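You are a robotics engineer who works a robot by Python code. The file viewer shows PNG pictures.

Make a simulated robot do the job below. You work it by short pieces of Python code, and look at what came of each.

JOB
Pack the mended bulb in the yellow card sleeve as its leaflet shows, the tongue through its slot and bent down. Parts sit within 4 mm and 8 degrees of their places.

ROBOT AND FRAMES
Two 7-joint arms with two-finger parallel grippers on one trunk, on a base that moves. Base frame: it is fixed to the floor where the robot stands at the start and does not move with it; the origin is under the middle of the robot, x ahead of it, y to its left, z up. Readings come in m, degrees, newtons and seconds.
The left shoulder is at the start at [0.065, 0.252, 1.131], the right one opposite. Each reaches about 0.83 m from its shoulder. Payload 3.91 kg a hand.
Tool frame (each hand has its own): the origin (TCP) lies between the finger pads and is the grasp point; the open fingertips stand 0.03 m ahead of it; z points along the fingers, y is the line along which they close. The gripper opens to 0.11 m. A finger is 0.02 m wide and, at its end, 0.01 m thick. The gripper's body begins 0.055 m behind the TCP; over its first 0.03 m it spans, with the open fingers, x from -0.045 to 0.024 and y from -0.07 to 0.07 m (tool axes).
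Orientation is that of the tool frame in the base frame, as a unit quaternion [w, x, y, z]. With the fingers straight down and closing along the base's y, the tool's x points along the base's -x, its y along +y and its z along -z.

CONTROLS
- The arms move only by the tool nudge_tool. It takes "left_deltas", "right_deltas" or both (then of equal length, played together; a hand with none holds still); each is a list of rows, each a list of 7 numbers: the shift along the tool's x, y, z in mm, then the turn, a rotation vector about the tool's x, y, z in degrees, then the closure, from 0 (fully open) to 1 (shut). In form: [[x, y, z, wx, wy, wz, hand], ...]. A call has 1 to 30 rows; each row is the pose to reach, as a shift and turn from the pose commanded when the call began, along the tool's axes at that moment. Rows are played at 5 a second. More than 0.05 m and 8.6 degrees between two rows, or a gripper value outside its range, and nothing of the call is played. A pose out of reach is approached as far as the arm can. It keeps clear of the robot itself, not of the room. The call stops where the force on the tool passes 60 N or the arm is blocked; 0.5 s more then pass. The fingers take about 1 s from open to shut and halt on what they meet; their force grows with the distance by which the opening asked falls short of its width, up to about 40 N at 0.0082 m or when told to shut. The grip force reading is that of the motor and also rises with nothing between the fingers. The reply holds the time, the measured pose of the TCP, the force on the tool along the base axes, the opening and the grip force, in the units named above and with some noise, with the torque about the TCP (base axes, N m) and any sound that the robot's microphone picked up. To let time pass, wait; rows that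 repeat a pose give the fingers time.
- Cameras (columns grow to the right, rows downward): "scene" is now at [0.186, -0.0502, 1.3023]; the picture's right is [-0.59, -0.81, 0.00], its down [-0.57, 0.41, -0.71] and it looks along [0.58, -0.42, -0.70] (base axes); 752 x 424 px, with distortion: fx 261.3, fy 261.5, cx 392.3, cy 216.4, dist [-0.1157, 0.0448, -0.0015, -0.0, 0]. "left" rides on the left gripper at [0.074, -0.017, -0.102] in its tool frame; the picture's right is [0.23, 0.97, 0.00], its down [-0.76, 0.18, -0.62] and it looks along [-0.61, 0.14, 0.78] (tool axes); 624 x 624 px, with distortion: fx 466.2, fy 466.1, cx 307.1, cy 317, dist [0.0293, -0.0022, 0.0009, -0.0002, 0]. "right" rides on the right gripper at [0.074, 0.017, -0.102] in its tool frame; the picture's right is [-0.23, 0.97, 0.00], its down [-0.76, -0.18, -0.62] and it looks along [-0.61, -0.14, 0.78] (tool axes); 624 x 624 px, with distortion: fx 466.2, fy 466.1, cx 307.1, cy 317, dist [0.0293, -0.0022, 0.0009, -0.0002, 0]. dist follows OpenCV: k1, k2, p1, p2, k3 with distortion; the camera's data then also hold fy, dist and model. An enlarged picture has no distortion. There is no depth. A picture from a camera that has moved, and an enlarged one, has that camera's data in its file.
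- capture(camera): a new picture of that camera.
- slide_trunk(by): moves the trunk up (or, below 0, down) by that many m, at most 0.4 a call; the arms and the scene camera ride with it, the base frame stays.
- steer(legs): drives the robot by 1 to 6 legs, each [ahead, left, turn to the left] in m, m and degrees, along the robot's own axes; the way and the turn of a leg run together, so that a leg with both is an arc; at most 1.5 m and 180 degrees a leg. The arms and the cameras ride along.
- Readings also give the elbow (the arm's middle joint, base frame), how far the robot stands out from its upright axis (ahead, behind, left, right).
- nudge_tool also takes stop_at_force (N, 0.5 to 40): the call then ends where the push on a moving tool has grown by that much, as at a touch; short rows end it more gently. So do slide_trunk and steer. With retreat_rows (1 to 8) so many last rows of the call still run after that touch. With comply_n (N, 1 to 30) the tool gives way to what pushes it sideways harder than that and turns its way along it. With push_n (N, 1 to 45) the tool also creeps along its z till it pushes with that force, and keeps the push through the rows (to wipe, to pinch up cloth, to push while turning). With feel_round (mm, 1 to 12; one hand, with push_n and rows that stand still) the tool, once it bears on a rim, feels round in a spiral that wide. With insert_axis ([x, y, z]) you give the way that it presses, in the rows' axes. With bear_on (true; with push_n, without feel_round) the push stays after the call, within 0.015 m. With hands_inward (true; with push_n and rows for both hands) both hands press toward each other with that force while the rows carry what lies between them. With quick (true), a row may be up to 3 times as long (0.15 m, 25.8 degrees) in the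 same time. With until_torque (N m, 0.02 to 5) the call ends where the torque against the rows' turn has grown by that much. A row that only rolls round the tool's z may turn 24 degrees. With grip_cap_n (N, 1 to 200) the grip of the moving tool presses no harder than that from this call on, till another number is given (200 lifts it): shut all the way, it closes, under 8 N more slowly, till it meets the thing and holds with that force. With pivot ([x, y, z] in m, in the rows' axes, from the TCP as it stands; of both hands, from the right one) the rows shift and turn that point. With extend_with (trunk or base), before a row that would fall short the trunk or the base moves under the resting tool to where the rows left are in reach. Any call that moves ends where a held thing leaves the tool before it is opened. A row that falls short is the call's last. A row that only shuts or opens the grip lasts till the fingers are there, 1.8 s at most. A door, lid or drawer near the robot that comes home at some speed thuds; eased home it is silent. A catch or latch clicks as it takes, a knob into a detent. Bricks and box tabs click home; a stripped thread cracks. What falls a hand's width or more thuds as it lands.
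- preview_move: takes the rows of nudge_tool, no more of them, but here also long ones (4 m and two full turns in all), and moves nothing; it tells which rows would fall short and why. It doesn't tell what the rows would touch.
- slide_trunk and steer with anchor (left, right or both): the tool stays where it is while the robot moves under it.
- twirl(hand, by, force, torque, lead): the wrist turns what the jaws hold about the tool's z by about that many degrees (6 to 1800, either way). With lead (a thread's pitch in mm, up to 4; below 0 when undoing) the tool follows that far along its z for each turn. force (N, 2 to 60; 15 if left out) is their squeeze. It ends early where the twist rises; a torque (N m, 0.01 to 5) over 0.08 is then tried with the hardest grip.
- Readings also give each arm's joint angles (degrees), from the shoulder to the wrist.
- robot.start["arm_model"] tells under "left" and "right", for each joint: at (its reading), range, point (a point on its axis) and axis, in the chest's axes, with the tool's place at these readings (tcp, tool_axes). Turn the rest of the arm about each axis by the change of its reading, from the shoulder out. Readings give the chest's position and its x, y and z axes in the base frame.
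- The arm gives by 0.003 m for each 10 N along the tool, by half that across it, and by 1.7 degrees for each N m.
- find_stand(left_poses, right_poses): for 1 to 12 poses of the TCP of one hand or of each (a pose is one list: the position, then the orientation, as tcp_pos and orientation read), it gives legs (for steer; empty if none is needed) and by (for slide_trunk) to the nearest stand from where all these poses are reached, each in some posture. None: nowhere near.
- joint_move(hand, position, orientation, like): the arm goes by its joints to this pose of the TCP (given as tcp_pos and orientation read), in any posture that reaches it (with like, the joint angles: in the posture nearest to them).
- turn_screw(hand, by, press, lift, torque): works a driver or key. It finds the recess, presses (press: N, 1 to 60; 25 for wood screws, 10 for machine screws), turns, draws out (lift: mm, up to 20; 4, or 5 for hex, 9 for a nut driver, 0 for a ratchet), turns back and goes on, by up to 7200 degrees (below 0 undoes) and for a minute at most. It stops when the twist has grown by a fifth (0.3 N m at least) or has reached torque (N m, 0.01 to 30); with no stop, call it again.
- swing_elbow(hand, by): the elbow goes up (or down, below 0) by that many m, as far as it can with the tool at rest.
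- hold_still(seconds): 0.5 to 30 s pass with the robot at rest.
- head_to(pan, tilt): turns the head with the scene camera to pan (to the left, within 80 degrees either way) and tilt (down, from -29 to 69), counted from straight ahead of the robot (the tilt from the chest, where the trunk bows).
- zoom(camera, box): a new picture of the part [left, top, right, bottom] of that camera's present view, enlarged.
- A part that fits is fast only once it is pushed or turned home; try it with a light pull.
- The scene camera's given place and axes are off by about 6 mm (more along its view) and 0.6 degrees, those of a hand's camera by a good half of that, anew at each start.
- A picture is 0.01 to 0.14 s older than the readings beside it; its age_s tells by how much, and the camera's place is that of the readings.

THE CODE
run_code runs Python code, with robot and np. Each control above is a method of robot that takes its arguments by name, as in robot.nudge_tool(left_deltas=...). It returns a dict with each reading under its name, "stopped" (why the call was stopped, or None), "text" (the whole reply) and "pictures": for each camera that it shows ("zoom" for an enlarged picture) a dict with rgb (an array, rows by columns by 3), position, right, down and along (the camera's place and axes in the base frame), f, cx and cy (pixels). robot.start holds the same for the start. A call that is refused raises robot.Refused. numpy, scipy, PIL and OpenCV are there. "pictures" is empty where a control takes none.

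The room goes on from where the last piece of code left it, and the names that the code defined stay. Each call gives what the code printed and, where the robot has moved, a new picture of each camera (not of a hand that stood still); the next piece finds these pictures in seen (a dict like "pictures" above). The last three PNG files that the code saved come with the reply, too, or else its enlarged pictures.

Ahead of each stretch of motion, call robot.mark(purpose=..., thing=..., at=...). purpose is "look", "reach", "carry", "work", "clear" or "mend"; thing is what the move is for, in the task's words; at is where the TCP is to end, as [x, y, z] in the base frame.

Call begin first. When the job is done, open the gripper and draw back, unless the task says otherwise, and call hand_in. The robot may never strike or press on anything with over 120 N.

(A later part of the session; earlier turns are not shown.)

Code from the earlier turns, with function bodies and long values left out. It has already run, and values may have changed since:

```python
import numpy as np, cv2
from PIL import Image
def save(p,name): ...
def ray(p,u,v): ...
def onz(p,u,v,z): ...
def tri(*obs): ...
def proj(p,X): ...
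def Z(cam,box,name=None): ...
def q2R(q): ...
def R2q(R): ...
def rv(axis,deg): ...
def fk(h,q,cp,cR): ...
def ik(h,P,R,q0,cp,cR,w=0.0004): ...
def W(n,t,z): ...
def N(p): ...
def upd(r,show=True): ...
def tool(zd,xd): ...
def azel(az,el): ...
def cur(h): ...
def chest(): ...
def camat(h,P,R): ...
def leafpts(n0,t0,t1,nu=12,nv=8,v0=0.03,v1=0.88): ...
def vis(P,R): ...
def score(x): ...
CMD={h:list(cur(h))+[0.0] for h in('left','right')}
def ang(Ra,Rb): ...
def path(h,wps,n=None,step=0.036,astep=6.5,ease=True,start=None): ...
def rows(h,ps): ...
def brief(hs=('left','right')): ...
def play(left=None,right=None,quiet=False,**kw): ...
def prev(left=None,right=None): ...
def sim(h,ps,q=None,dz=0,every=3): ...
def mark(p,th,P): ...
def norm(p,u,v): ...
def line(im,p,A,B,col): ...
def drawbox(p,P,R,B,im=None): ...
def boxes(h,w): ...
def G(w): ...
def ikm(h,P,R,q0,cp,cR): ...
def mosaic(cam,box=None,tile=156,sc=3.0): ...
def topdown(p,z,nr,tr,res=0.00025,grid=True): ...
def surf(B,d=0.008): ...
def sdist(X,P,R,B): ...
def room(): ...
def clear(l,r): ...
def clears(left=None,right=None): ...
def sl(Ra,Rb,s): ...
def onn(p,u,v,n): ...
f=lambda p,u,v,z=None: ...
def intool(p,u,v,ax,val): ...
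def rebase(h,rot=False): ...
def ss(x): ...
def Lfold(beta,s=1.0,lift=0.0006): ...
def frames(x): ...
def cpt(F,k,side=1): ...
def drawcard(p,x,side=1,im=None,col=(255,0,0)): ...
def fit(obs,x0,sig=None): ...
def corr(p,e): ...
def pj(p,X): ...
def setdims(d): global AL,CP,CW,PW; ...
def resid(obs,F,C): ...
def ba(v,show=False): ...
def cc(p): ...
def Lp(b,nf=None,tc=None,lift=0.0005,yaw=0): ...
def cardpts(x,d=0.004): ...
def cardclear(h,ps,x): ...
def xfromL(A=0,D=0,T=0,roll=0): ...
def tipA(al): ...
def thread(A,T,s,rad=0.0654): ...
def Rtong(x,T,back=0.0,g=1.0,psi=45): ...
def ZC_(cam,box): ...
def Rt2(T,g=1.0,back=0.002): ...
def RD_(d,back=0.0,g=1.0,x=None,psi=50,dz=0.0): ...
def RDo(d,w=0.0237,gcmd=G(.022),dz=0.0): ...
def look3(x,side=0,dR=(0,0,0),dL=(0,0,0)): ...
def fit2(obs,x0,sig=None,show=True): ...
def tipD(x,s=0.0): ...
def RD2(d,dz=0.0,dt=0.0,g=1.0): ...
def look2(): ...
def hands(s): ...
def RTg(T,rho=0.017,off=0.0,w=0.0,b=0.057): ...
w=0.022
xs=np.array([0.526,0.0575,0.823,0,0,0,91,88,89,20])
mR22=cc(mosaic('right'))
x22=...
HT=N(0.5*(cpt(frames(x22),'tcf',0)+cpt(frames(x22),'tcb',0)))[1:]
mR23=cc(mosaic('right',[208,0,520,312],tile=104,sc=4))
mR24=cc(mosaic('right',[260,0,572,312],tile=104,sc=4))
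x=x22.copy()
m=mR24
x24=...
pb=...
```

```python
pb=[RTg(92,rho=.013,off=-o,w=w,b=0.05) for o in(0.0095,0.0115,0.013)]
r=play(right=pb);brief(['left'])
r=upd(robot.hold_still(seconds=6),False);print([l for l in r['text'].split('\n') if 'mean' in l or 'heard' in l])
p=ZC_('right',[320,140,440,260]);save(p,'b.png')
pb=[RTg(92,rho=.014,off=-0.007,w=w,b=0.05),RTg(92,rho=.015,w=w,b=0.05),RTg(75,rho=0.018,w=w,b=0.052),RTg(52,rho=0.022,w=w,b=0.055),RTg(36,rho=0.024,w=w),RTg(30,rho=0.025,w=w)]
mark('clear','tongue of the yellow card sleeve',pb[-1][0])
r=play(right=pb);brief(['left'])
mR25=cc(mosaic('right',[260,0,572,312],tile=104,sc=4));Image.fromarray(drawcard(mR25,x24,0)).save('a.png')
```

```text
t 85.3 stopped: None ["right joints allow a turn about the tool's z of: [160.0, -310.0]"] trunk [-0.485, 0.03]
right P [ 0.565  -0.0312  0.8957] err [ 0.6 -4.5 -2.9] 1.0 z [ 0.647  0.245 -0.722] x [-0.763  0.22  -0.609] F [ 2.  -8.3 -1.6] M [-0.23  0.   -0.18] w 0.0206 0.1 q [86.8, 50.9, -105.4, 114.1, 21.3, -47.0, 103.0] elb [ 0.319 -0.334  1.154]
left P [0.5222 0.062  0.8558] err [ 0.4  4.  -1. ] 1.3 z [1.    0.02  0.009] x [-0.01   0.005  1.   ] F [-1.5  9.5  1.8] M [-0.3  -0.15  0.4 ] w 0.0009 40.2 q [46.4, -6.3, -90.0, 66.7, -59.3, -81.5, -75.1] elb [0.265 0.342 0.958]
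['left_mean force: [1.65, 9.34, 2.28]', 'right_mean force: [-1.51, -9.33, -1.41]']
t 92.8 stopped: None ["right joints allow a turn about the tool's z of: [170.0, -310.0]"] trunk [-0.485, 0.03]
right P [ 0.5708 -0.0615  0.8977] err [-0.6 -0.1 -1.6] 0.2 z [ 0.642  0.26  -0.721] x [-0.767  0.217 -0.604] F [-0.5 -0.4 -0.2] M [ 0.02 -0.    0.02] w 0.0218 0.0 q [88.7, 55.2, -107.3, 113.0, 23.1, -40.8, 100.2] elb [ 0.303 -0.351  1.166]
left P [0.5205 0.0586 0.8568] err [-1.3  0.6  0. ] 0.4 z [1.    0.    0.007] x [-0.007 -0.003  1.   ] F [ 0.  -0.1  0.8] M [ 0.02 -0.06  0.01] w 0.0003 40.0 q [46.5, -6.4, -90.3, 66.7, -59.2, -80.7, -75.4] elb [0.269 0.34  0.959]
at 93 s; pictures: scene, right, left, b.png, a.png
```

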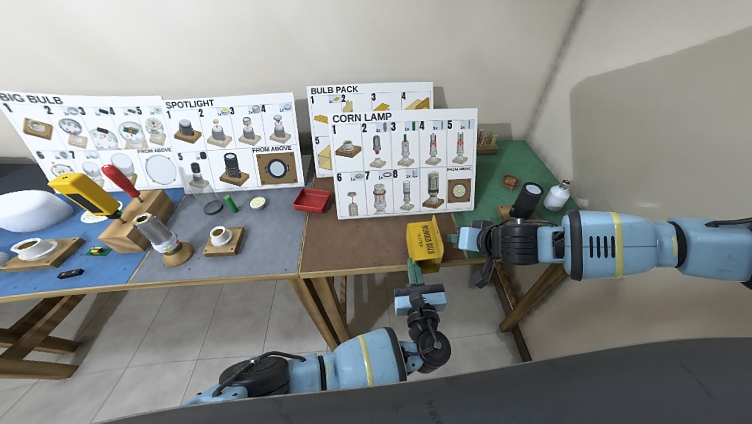

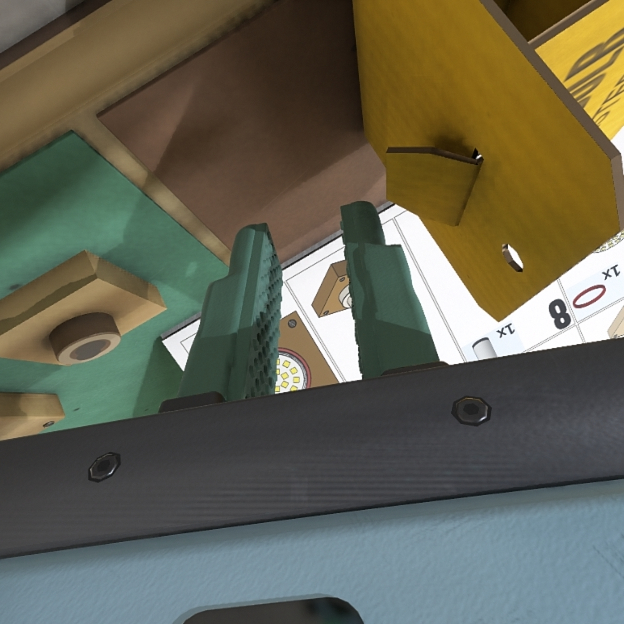

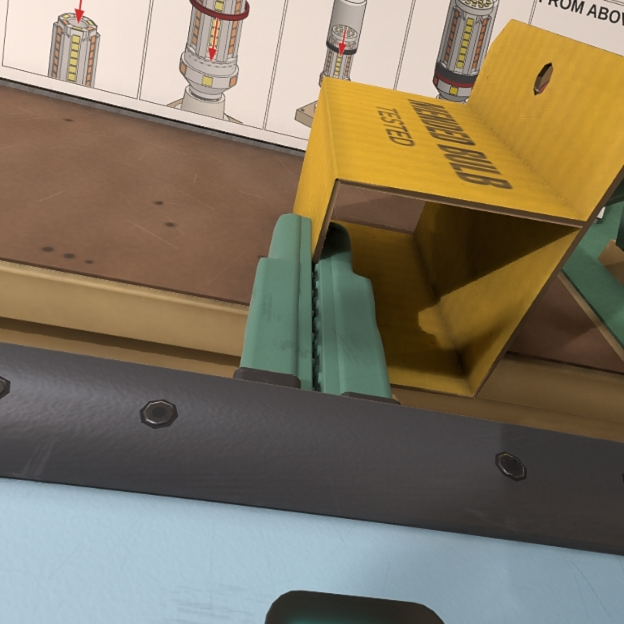

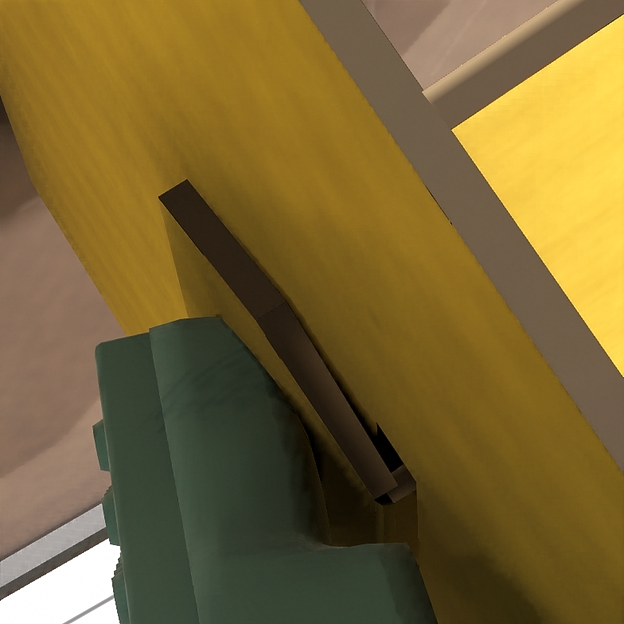

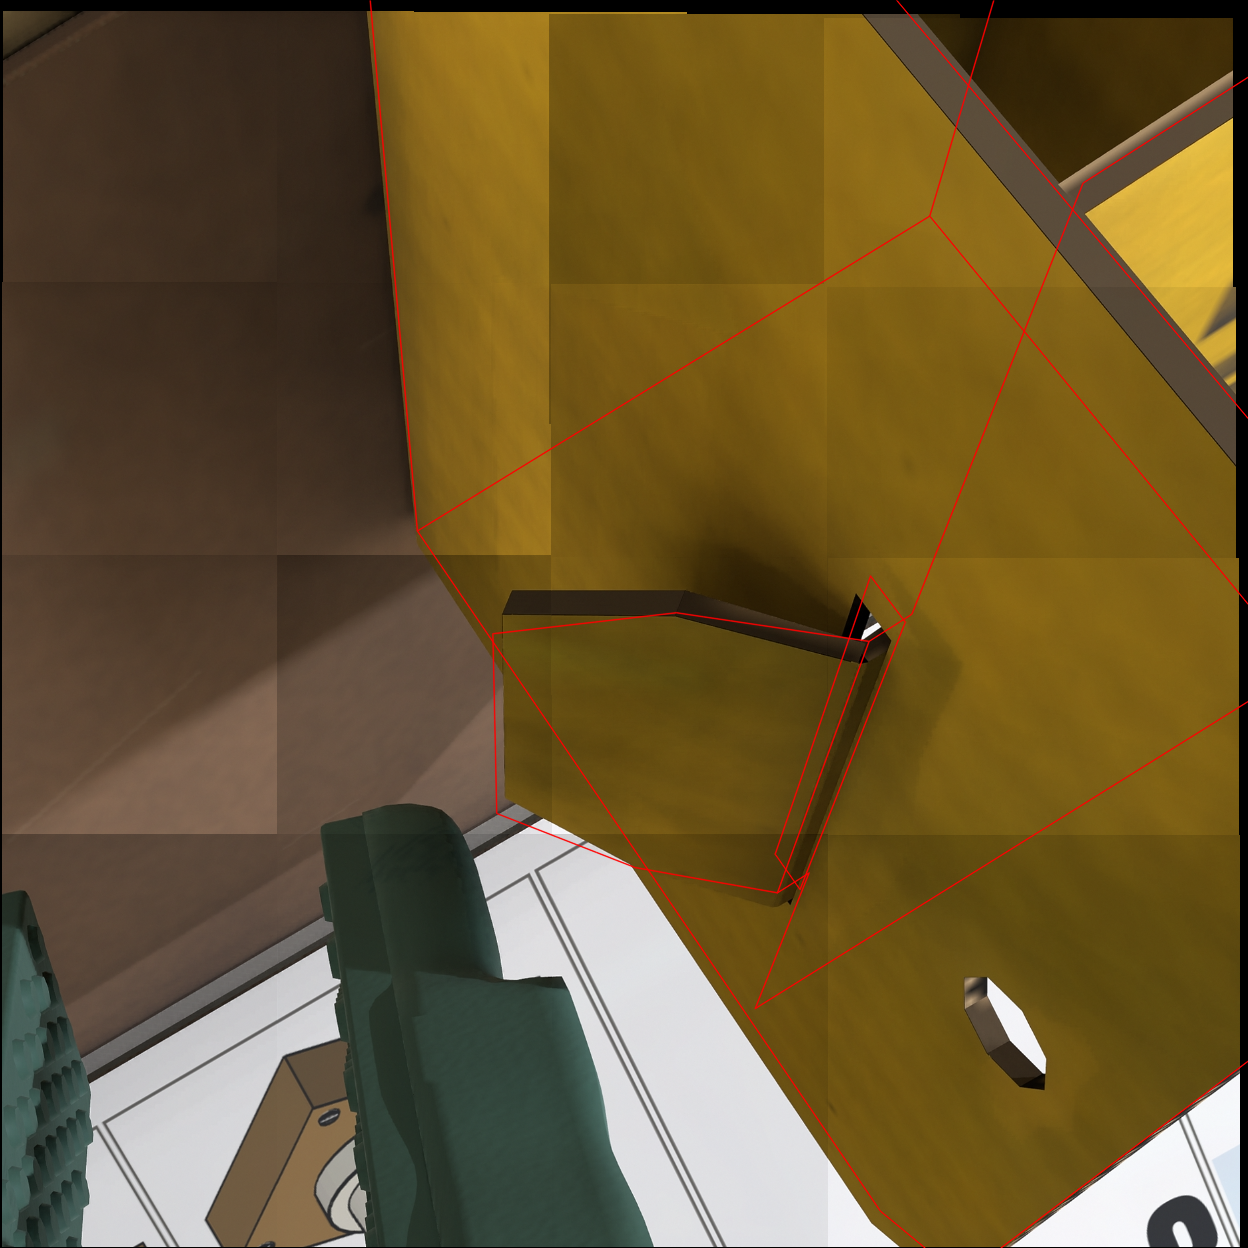

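```python
m=mR25
x25=fit([(m,'c3b',(416,532),0),(m,'s1',(891,640),-1),(m,'s2',(856,594),-1),(m,'s3',(790,903),-1),(m,'tf',(502,614),-1),(m,'tf',(512,591),1),(m,'tb',(505,798),-1),(m,'tf2',(675,616),-1),(m,'tf2',(686,590),1),(m,'tcf',(858,663),-1),(m,'af',(1085,214),-1),(m,('c3f','fr'),(863,14),-1),(m,('c3f','fr'),(1236,467),-1),(m,('c3f','c3b'),(367,12),0)],x22+np.r_[np.zeros(9),33],[.003,.003,.002,1,1,1,1,1,1,8])
def pressT(off):
    return [RTg(T,rho=ro,w=w,b=0.05) for T,ro in((45,.02),(62,.017),(79,.015),(92,.014))]+[RTg(92,rho=.013,off=-o,w=w,b=0.05) for o in np.linspace(0.003,off,max(2,int(off/0.003)+1))]
def easeT(off):
    return [RTg(92,rho=.014,off=-off/2,w=w,b=0.05),RTg(92,rho=.015,w=w,b=0.05),RTg(75,rho=0.018,w=w,b=0.052),RTg(55,rho=0.021,w=w,b=0.055),RTg(42,rho=0.023,w=w),RTg(38,rho=0.024,w=w)]
pb=pressT(0.0075)
mark('work','tongue of the yellow card sleeve',pb[-1][0])
r=play(right=pb)
r=upd(robot.hold_still(seconds=30),False);print([l for l in r['text'].split('\n') if 'mean' in l or 'heard' in l])
pb=easeT(0.0075)
mark('clear','tongue of the yellow card sleeve',pb[-1][0])
r=play(right=pb);brief(['left'])
mR26=cc(mosaic('right',[260,0,572,312],tile=104,sc=4));save(mR26,'a.png')
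```

```text
fit [0.5262 0.0562 0.8241] [-1.   0.2  0.5 90.2 88.4 89.6 53.5] res [ 2  3 -1  0 -1  0  1 -2 -2 -1 -4  2 -1 -3  1 -3 -1  1  3  1  2  1 -1  1
  1]
t 94.5 stopped: None ["right joints allow a turn about the tool's z of: [160.0, -310.0]"] trunk [-0.485, 0.03]
right P [ 0.5647 -0.0355  0.8979] err [ 0.3 -3.3 -0.5] 0.6 z [ 0.644  0.251 -0.723] x [-0.765  0.219 -0.606] F [ 1.1 -4.5 -1.9] M [-0.16  0.02 -0.08] w 0.0216 0.0 q [86.8, 51.8, -105.5, 114.3, 21.5, -45.9, 102.5] elb [ 0.316 -0.336  1.153]
['left_mean force: [0.88, 5.06, 1.46]', 'right_mean force: [-0.88, -5.05, -1.38]']
t 126.0 stopped: None ["right joints allow a turn about the tool's z of: [170.0, -310.0]"] trunk [-0.485, 0.03]
right P [ 0.5707 -0.0588  0.8964] err [-0.7 -0.  -0.6] 0.1 z [ 0.642  0.262 -0.721] x [-0.767  0.218 -0.604] F [-0.   0.3 -0.2] M [-0.02  0.    0.01] w 0.0219 0.0 q [87.1, 54.8, -105.7, 112.9, 23.0, -41.5, 99.6] elb [ 0.304 -0.351  1.161]
left P [0.5229 0.0597 0.8563] err [ 1.1  1.7 -0.5] 0.3 z [1.    0.    0.005] x [-0.005 -0.002  1.   ] F [-0.7  0.1 -0.2] M [ 0.03 -0.01  0.04] w 0.0008 40.0 q [46.5, -6.3, -90.3, 66.7, -59.1, -80.7, -75.5] elb [0.268 0.345 0.955]
at 126 s; pictures: scene, right, left, a.png
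```

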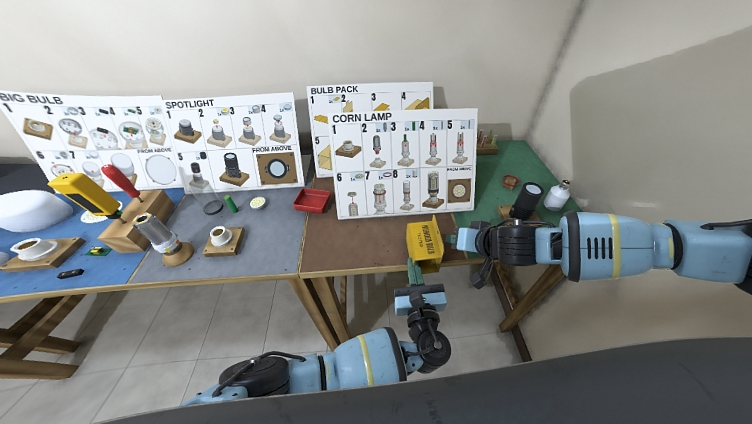

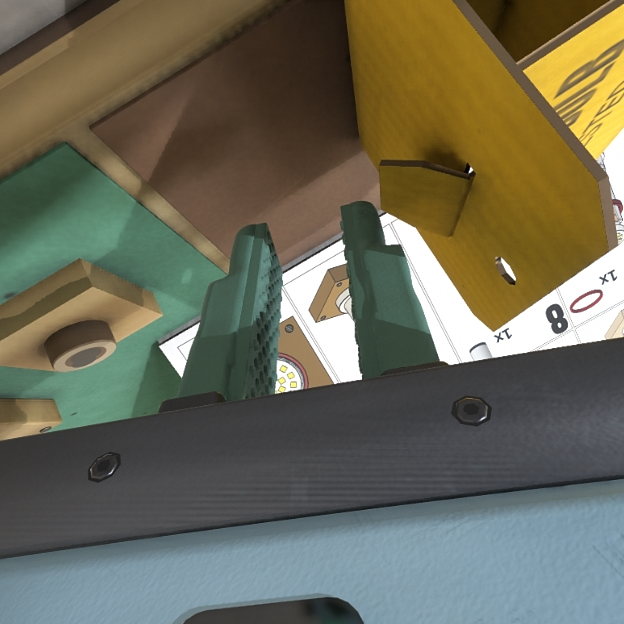

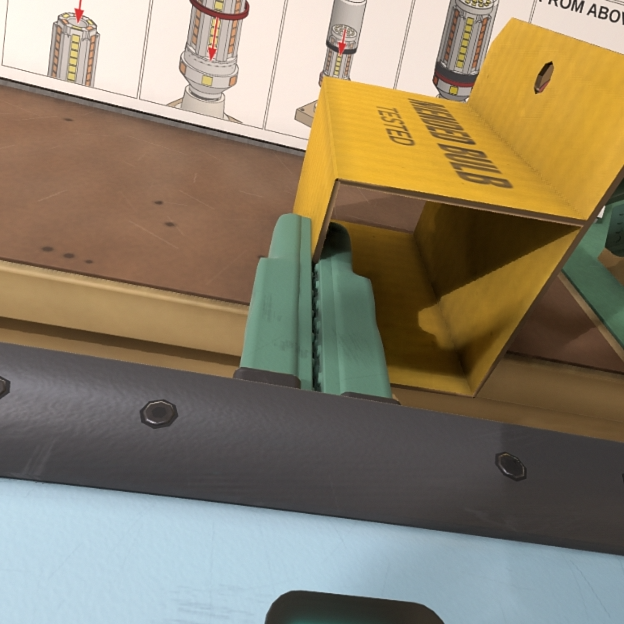

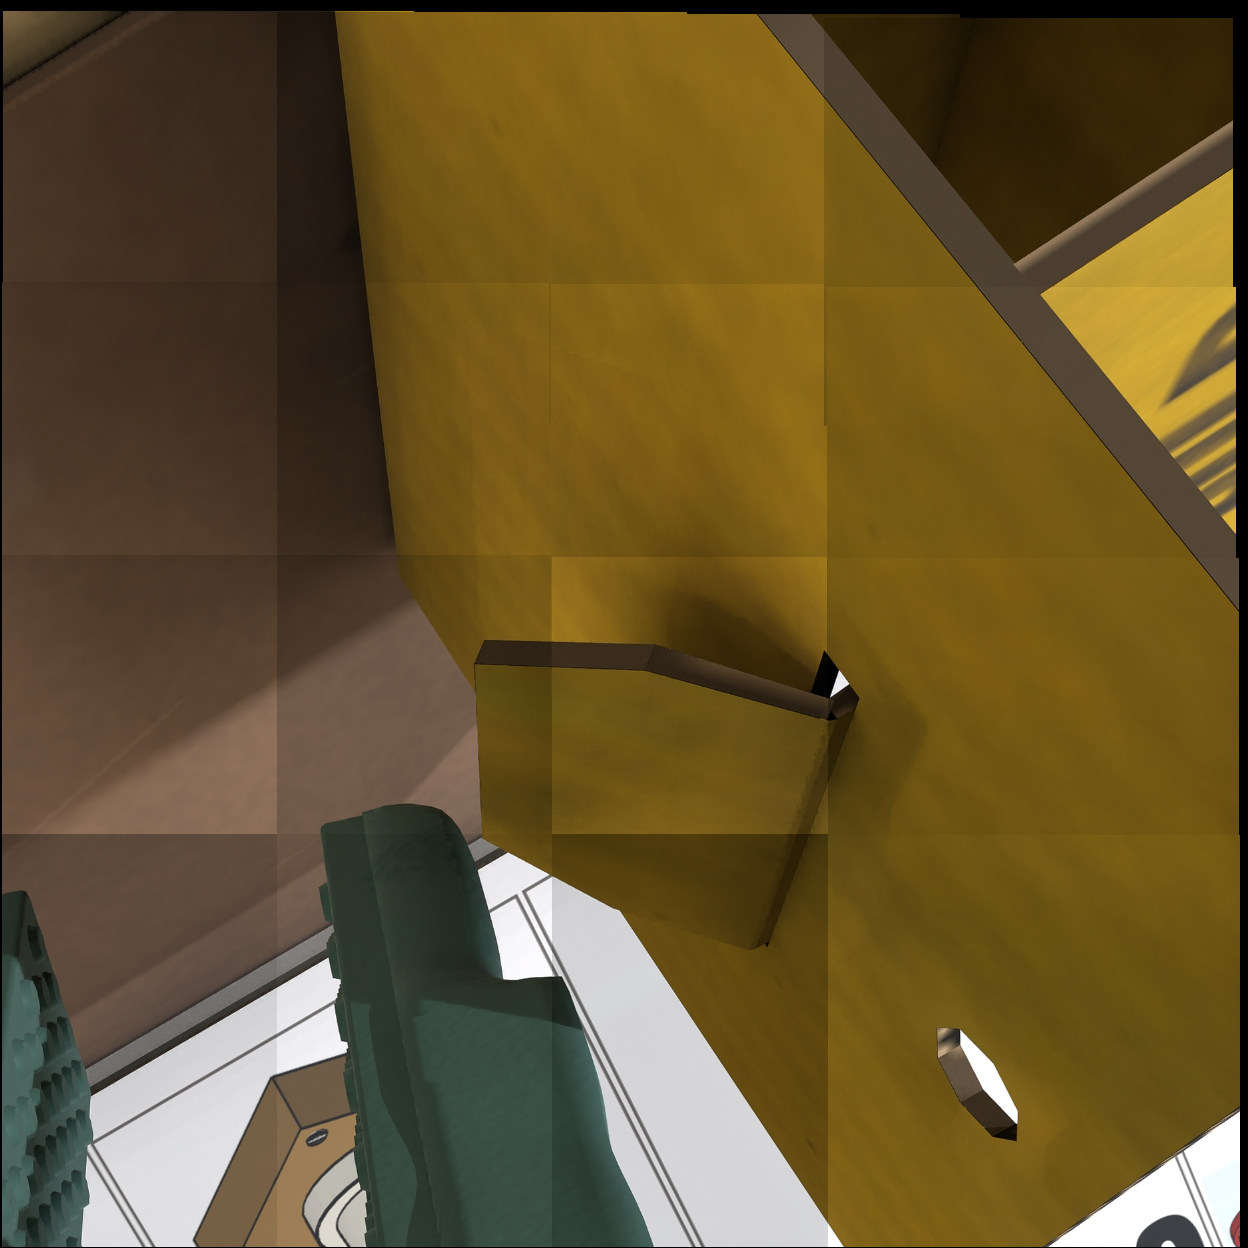

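```python
m=mR26
x26=fit([(m,'c3b',(398,575),0),(m,'s1',(859,699),-1),(m,'s2',(825,651),-1),(m,'s3',(767,946),-1),(m,'tf',(474,663),-1),(m,'tf',(484,640),1),(m,'tb',(482,838),-1),(m,'tf2',(644,671),-1),(m,'tf2',(656,645),1),(m,'tcf',(826,720),-1),(m,'af',(1040,295),-1),(m,('c3f','fr'),(757,14),-1),(m,('c3f','fr'),(1238,610),-1),(m,('c3f','c3b'),(335,12),0)],x22+np.r_[np.zeros(9),33],[.003,.003,.002,1,1,1,1,1,1,8])
```

```text
fit [0.5263 0.0572 0.8242] [-1.   0.   0.1 90.1 88.5 89.7 54.2] res [ 1 -1 -1  0 -1  1 -1  0 -1 -1 -2  2 -1 -1  2 -4 -1  1  3  2  0  1 -2  3
  2]
at 126 s; pictures: none, as the robot has not moved
```

```python
RS=tool(azel(0,-82),[-1,0,0])
tm=0.5*(N(cpt(frames(x26),'c1f',0))[1]+N(cpt(frames(x26),'tcf',0))[1]);print(tm)
def RSq(z,g,dt=0): return (W(0.5263+0.058,tm+dt,z)-0.03*RS[:,2],RS,g)
P,R,g=CMD['right']
pr=path('right',[(P+W(0.002,0.002,0.04),sl(R,RS,.3),G(.024)),(W(0.576,-0.03,0.972),sl(R,RS,.62),G(.055)),RSq(0.925,G(.09),-0.004),RSq(0.895,G(.098),-0.004),RSq(0.871,G(.098),-0.004)],step=0.02)
print([min(cardclear('right',p_,x26).items(),key=lambda a:a[1]) for p_ in pr]);clears(right=pr);prev(right=pr)
print([np.round(N(p_[0]),3) for p_ in pr],[round(0.11*(1-p_[2]),3) for p_ in pr])
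```

```text
0.024444899086125498
[('T', 11), ('T', 20), ('D', 20), ('D', 9), ('D', 15), ('D', 31), ('D', 28), ('D', 18), ('D', 17), ('B', 12), ('T', 7), ('T', 5)]
hand-hand [50, 72, 86, 89, 92, 87, 78, 66, 50, 35, 25, 23]
L-room [25, 25, 25, 25, 25, 25, 25, 25, 25, 25, 25, 25]
R-room [48, 63, 81, 98, 111, 116, 114, 105, 90, 71, 56, 48]
every row is in reach
[array([ 0.572, -0.059,  0.905]), array([ 0.573, -0.059,  0.92 ]), array([ 0.573, -0.056,  0.939]), array([ 0.574, -0.049,  0.956]), array([ 0.576, -0.036,  0.969]), array([ 0.577, -0.018,  0.974]), array([0.579, 0.003, 0.97 ]), array([0.58 , 0.018, 0.959]), array([0.58 , 0.022, 0.943]), array([0.58 , 0.02 , 0.924]), array([0.58 , 0.02 , 0.909]), array([0.58 , 0.02 , 0.901])] [0.022, 0.023, 0.025, 0.038, 0.05, 0.063, 0.074, 0.086, 0.093, 0.098, 0.098, 0.098]
at 126 s; pictures: scene
```

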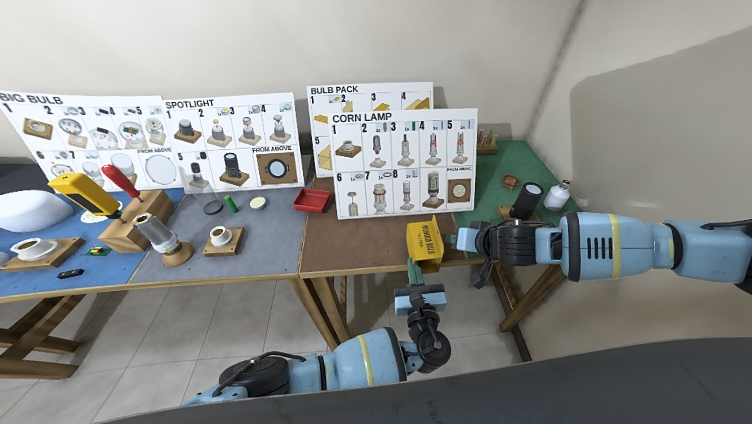

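```python
pr=path('right',[(P+W(0.002,0.0,0.04),sl(R,RS,.3),G(.022)),(W(0.576,-0.032,0.975),sl(R,RS,.62),G(.045)),RSq(0.925,G(.09),-0.004),RSq(0.895,G(.098),-0.004),RSq(0.871,G(.098),-0.003)],step=0.02)
pr+=[RSq(0.871,G(.084),-0.001),RSq(0.871,G(.075),0)]
mark('reach','tongue of the yellow card sleeve',pr[-1][0])
r=play(right=pr)
mR27=cc(mosaic('right'));x=x26.copy();x[9]=85;Image.fromarray(drawcard(mR27,x,0)).save('a.png')
```

```text
t 130.0 stopped: None ["right joints allow a turn about the tool's z of: [100.0, -240.0]"] trunk [-0.485, 0.03]
right P [0.5795 0.0227 0.8983] err [-0.7 -1.7 -2.4] 0.3 z [ 0.137  0.001 -0.991] x [-0.991 -0.004 -0.137] F [ 0.4 -0.4 -0.2] M [-0.02  0.    0.02] w 0.0773 0.2 q [102.1, 27.1, -112.2, 90.3, 80.0, -63.7, 67.8] elb [ 0.405 -0.217  1.209]
at 130 s; pictures: scene, right, left, a.png
```

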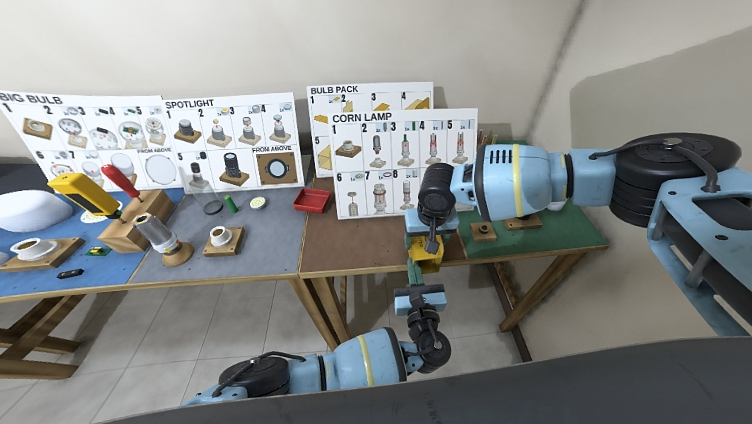

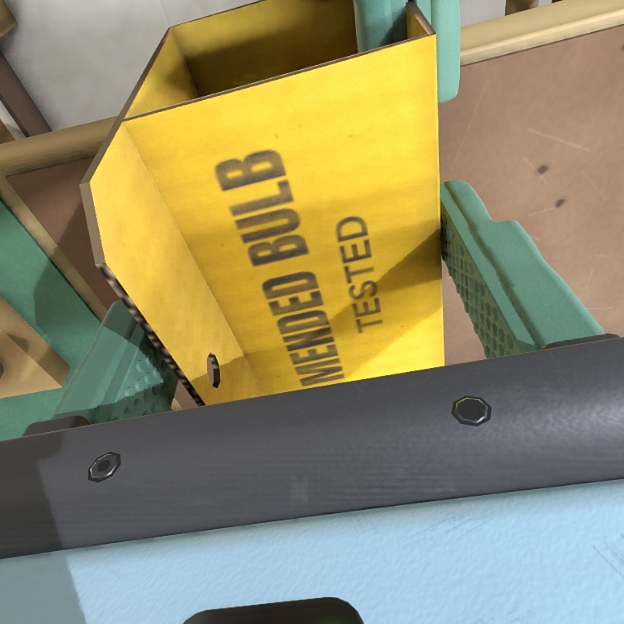

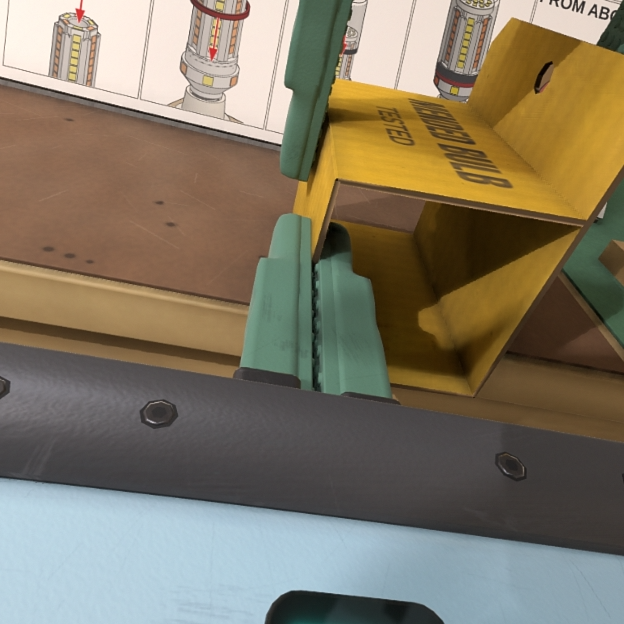

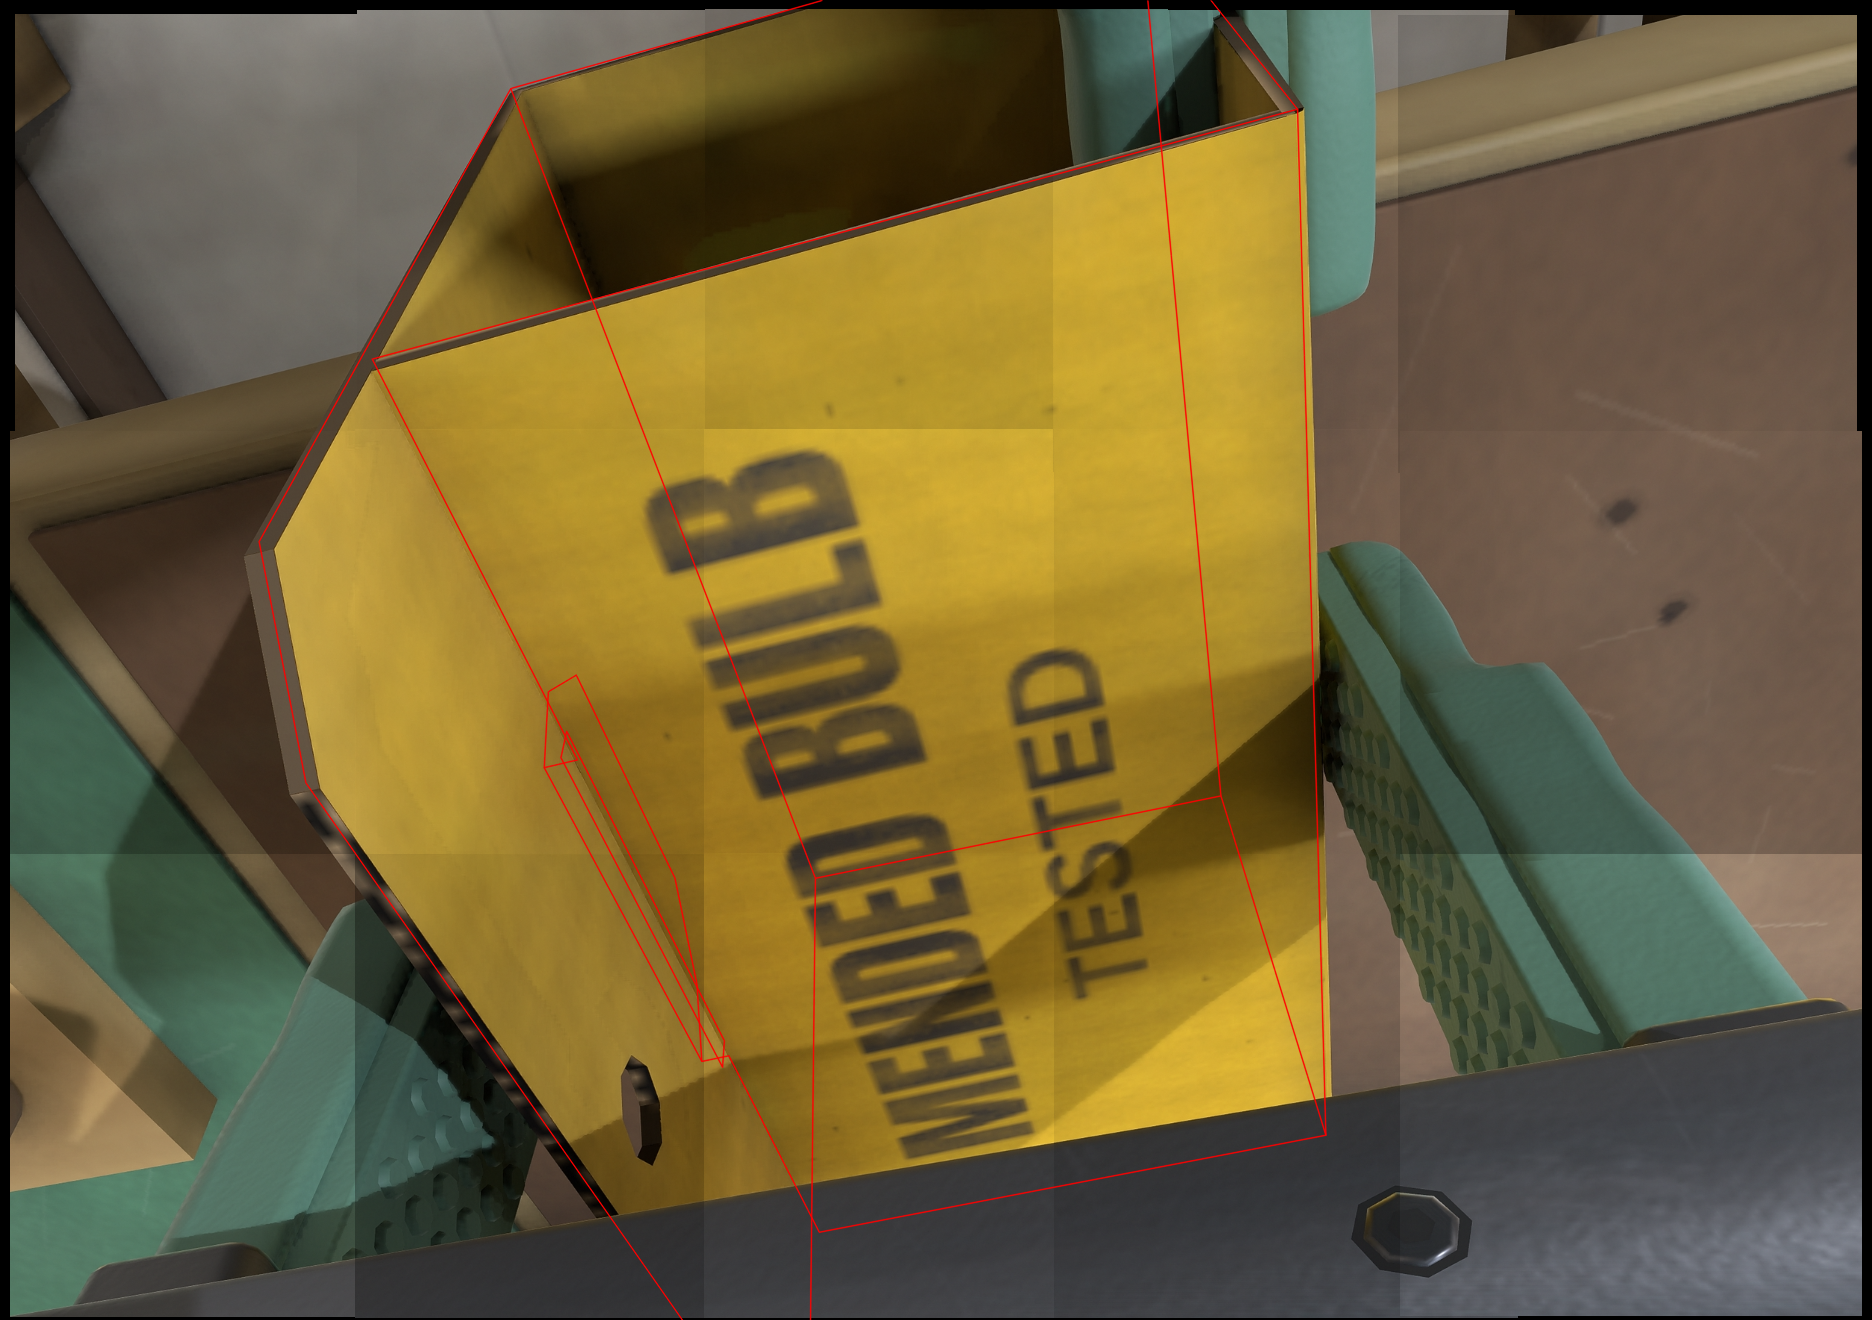

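```python
mark('work','tongue of the yellow card sleeve',RSq(0.871,1)[0])
r=play(right=[RSq(0.871,G(.06),0.0008)]*3,grip_cap_n=30);brief(['left'])
r=upd(robot.hold_still(seconds=2),False);print([l for l in r['text'].split('\n') if 'mean' in l or 'heard' in l]);brief()
mL27=cc(mosaic('left',[290,0,624,420]));save(mL27,'b.png')
```

```text
t 131.2 stopped: None ["right joints allow a turn about the tool's z of: [100.0, -240.0]"] trunk [-0.485, 0.03]
right P [0.5802 0.0244 0.8991] err [ 0.1 -0.8 -1.6] 0.3 z [ 0.137  0.001 -0.991] x [-0.991 -0.004 -0.137] F [-0.9  0.2 -1. ] M [ 0.02 -0.02  0.  ] w 0.0688 27.4 q [102.9, 26.6, -113.3, 90.3, 80.6, -63.0, 68.1] elb [ 0.409 -0.219  1.212]
left P [0.523  0.0596 0.8565] err [ 1.2  1.6 -0.3] 0.5 z [ 1.    -0.001  0.008] x [-0.008 -0.001  1.   ] F [-0.  -1.2  0.8] M [ 0.01 -0.08 -0.08] w 0.0008 40.0 q [46.7, -6.3, -90.3, 67.0, -59.2, -80.7, -75.6] elb [0.266 0.342 0.954]
['left_mean force: [-0.18, -0.94, 0.87]', 'right_mean force: [0.19, 0.6, 0.04]']
left P [0.5229 0.0596 0.8565] err [ 1.1  1.6 -0.3] 0.3 z [1.    0.    0.005] x [-0.005 -0.002  1.   ] F [ 0.2 -1.1  1.8] M [ 0.03 -0.05 -0.06] w 0.0008 40.0 q [46.7, -6.3, -90.3, 67.0, -59.2, -80.7, -75.6] elb [0.269 0.342 0.955]
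right P [0.5801 0.0244 0.8991] err [ 0.  -0.8 -1.6] 0.3 z [ 0.137  0.001 -0.991] x [-0.991 -0.004 -0.137] F [-1.1  1.1  1. ] M [0.02 0.01 0.02] w 0.069 27.6 q [102.9, 26.6, -113.3, 90.3, 80.6, -63.0, 68.1] elb [ 0.409 -0.219  1.212]
at 133 s; pictures: scene, right, b.png
```

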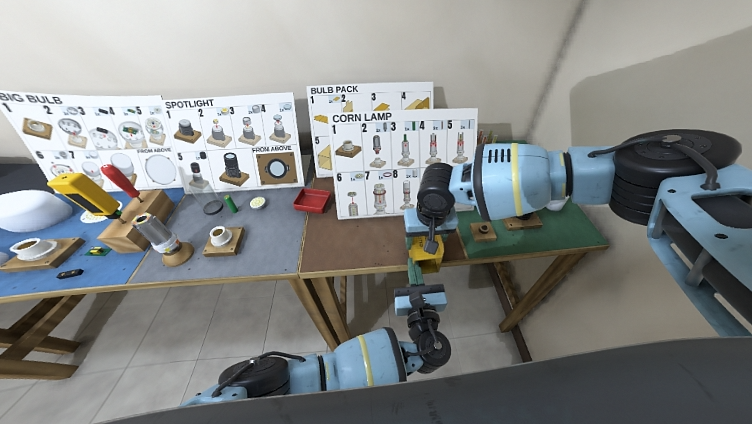

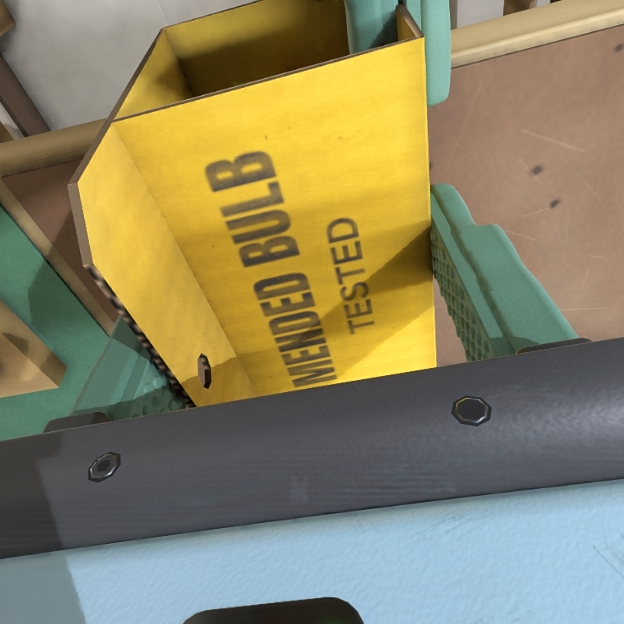

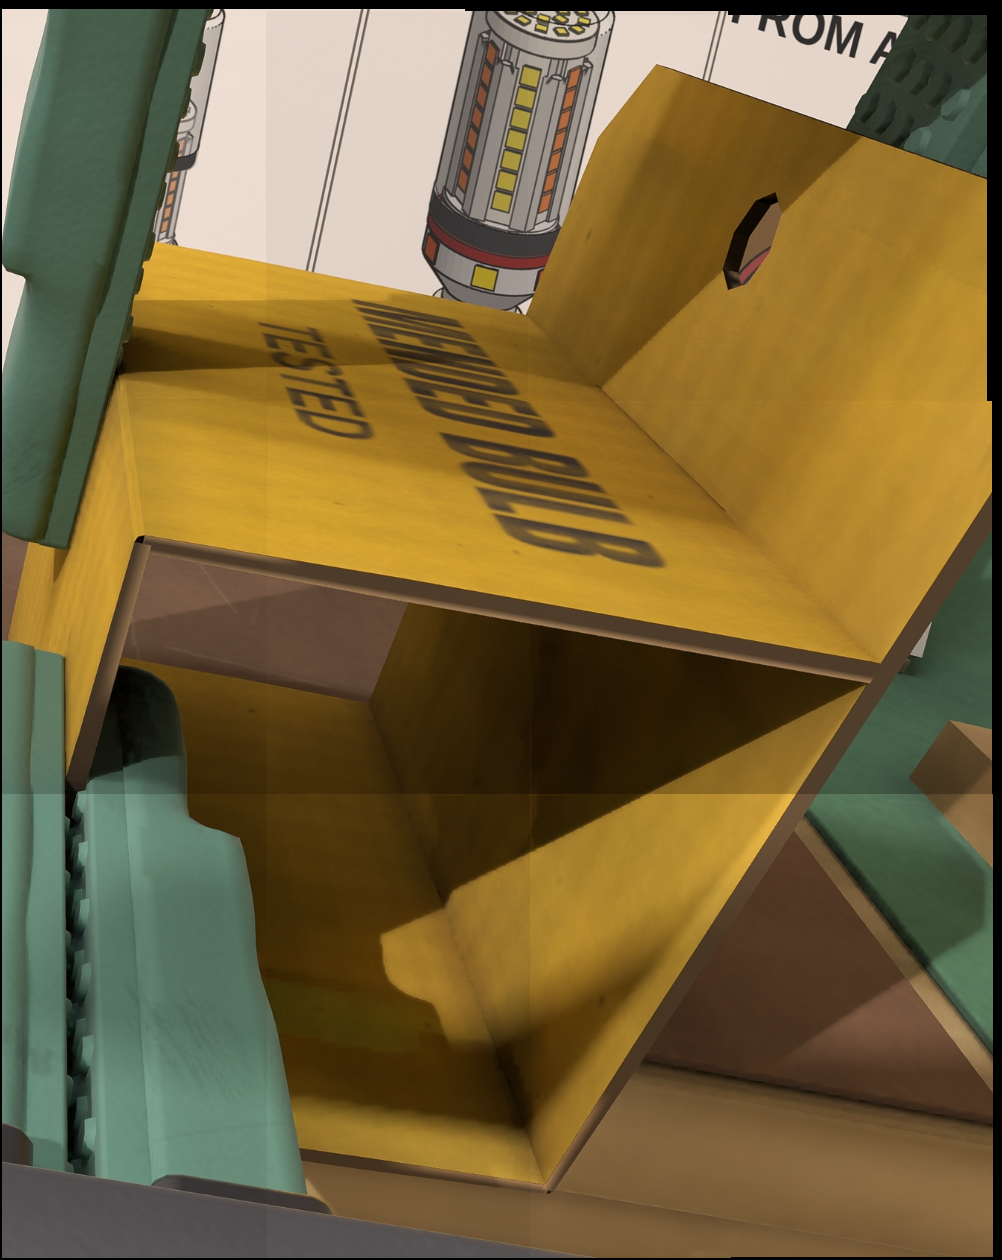

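```python
s0=RSq(0.872,G(.098),-0.003)
pr=[s0]+path('right',[RSq(0.90,G(.098),-0.004),RSq(0.935,G(.085),-0.012),(W(0.574,-0.035,0.976),RS,G(.05)),(W(0.57,-0.075,0.972),RS,G(.045))],start=s0,step=0.025)
print([min(cardclear('right',p_,x26).items(),key=lambda a:a[1]) for p_ in pr])
mark('clear','tongue of the yellow card sleeve',pr[-1][0])
r=play(right=pr)
mR28=cc(mosaic('right',[312,60,624,372],tile=104,sc=4));Image.fromarray(drawcard(mR28,x26,0)).save('a.png')
```

```text
[('T', 4), ('T', 8), ('B', 16), ('D', 21), ('D', 31), ('D', 25), ('D', 19), ('D', 30), ('D', 39)]
t 135.4 stopped: None ["right joints allow a turn about the tool's z of: [110.0, -230.0]"] trunk [-0.485, 0.03]
right P [ 0.571  -0.0749  0.9705] err [ 1.   0.1 -1.5] 0.2 z [ 0.137  0.001 -0.991] x [-0.991 -0.003 -0.137] F [-0.1 -0.4  0.1] M [-0.03  0.01 -0.01] w 0.0452 0.1 q [111.2, 43.8, -112.2, 101.0, 84.7, -67.9, 59.0] elb [ 0.36  -0.302  1.251]
at 135 s; pictures: scene, right, left, a.png
```

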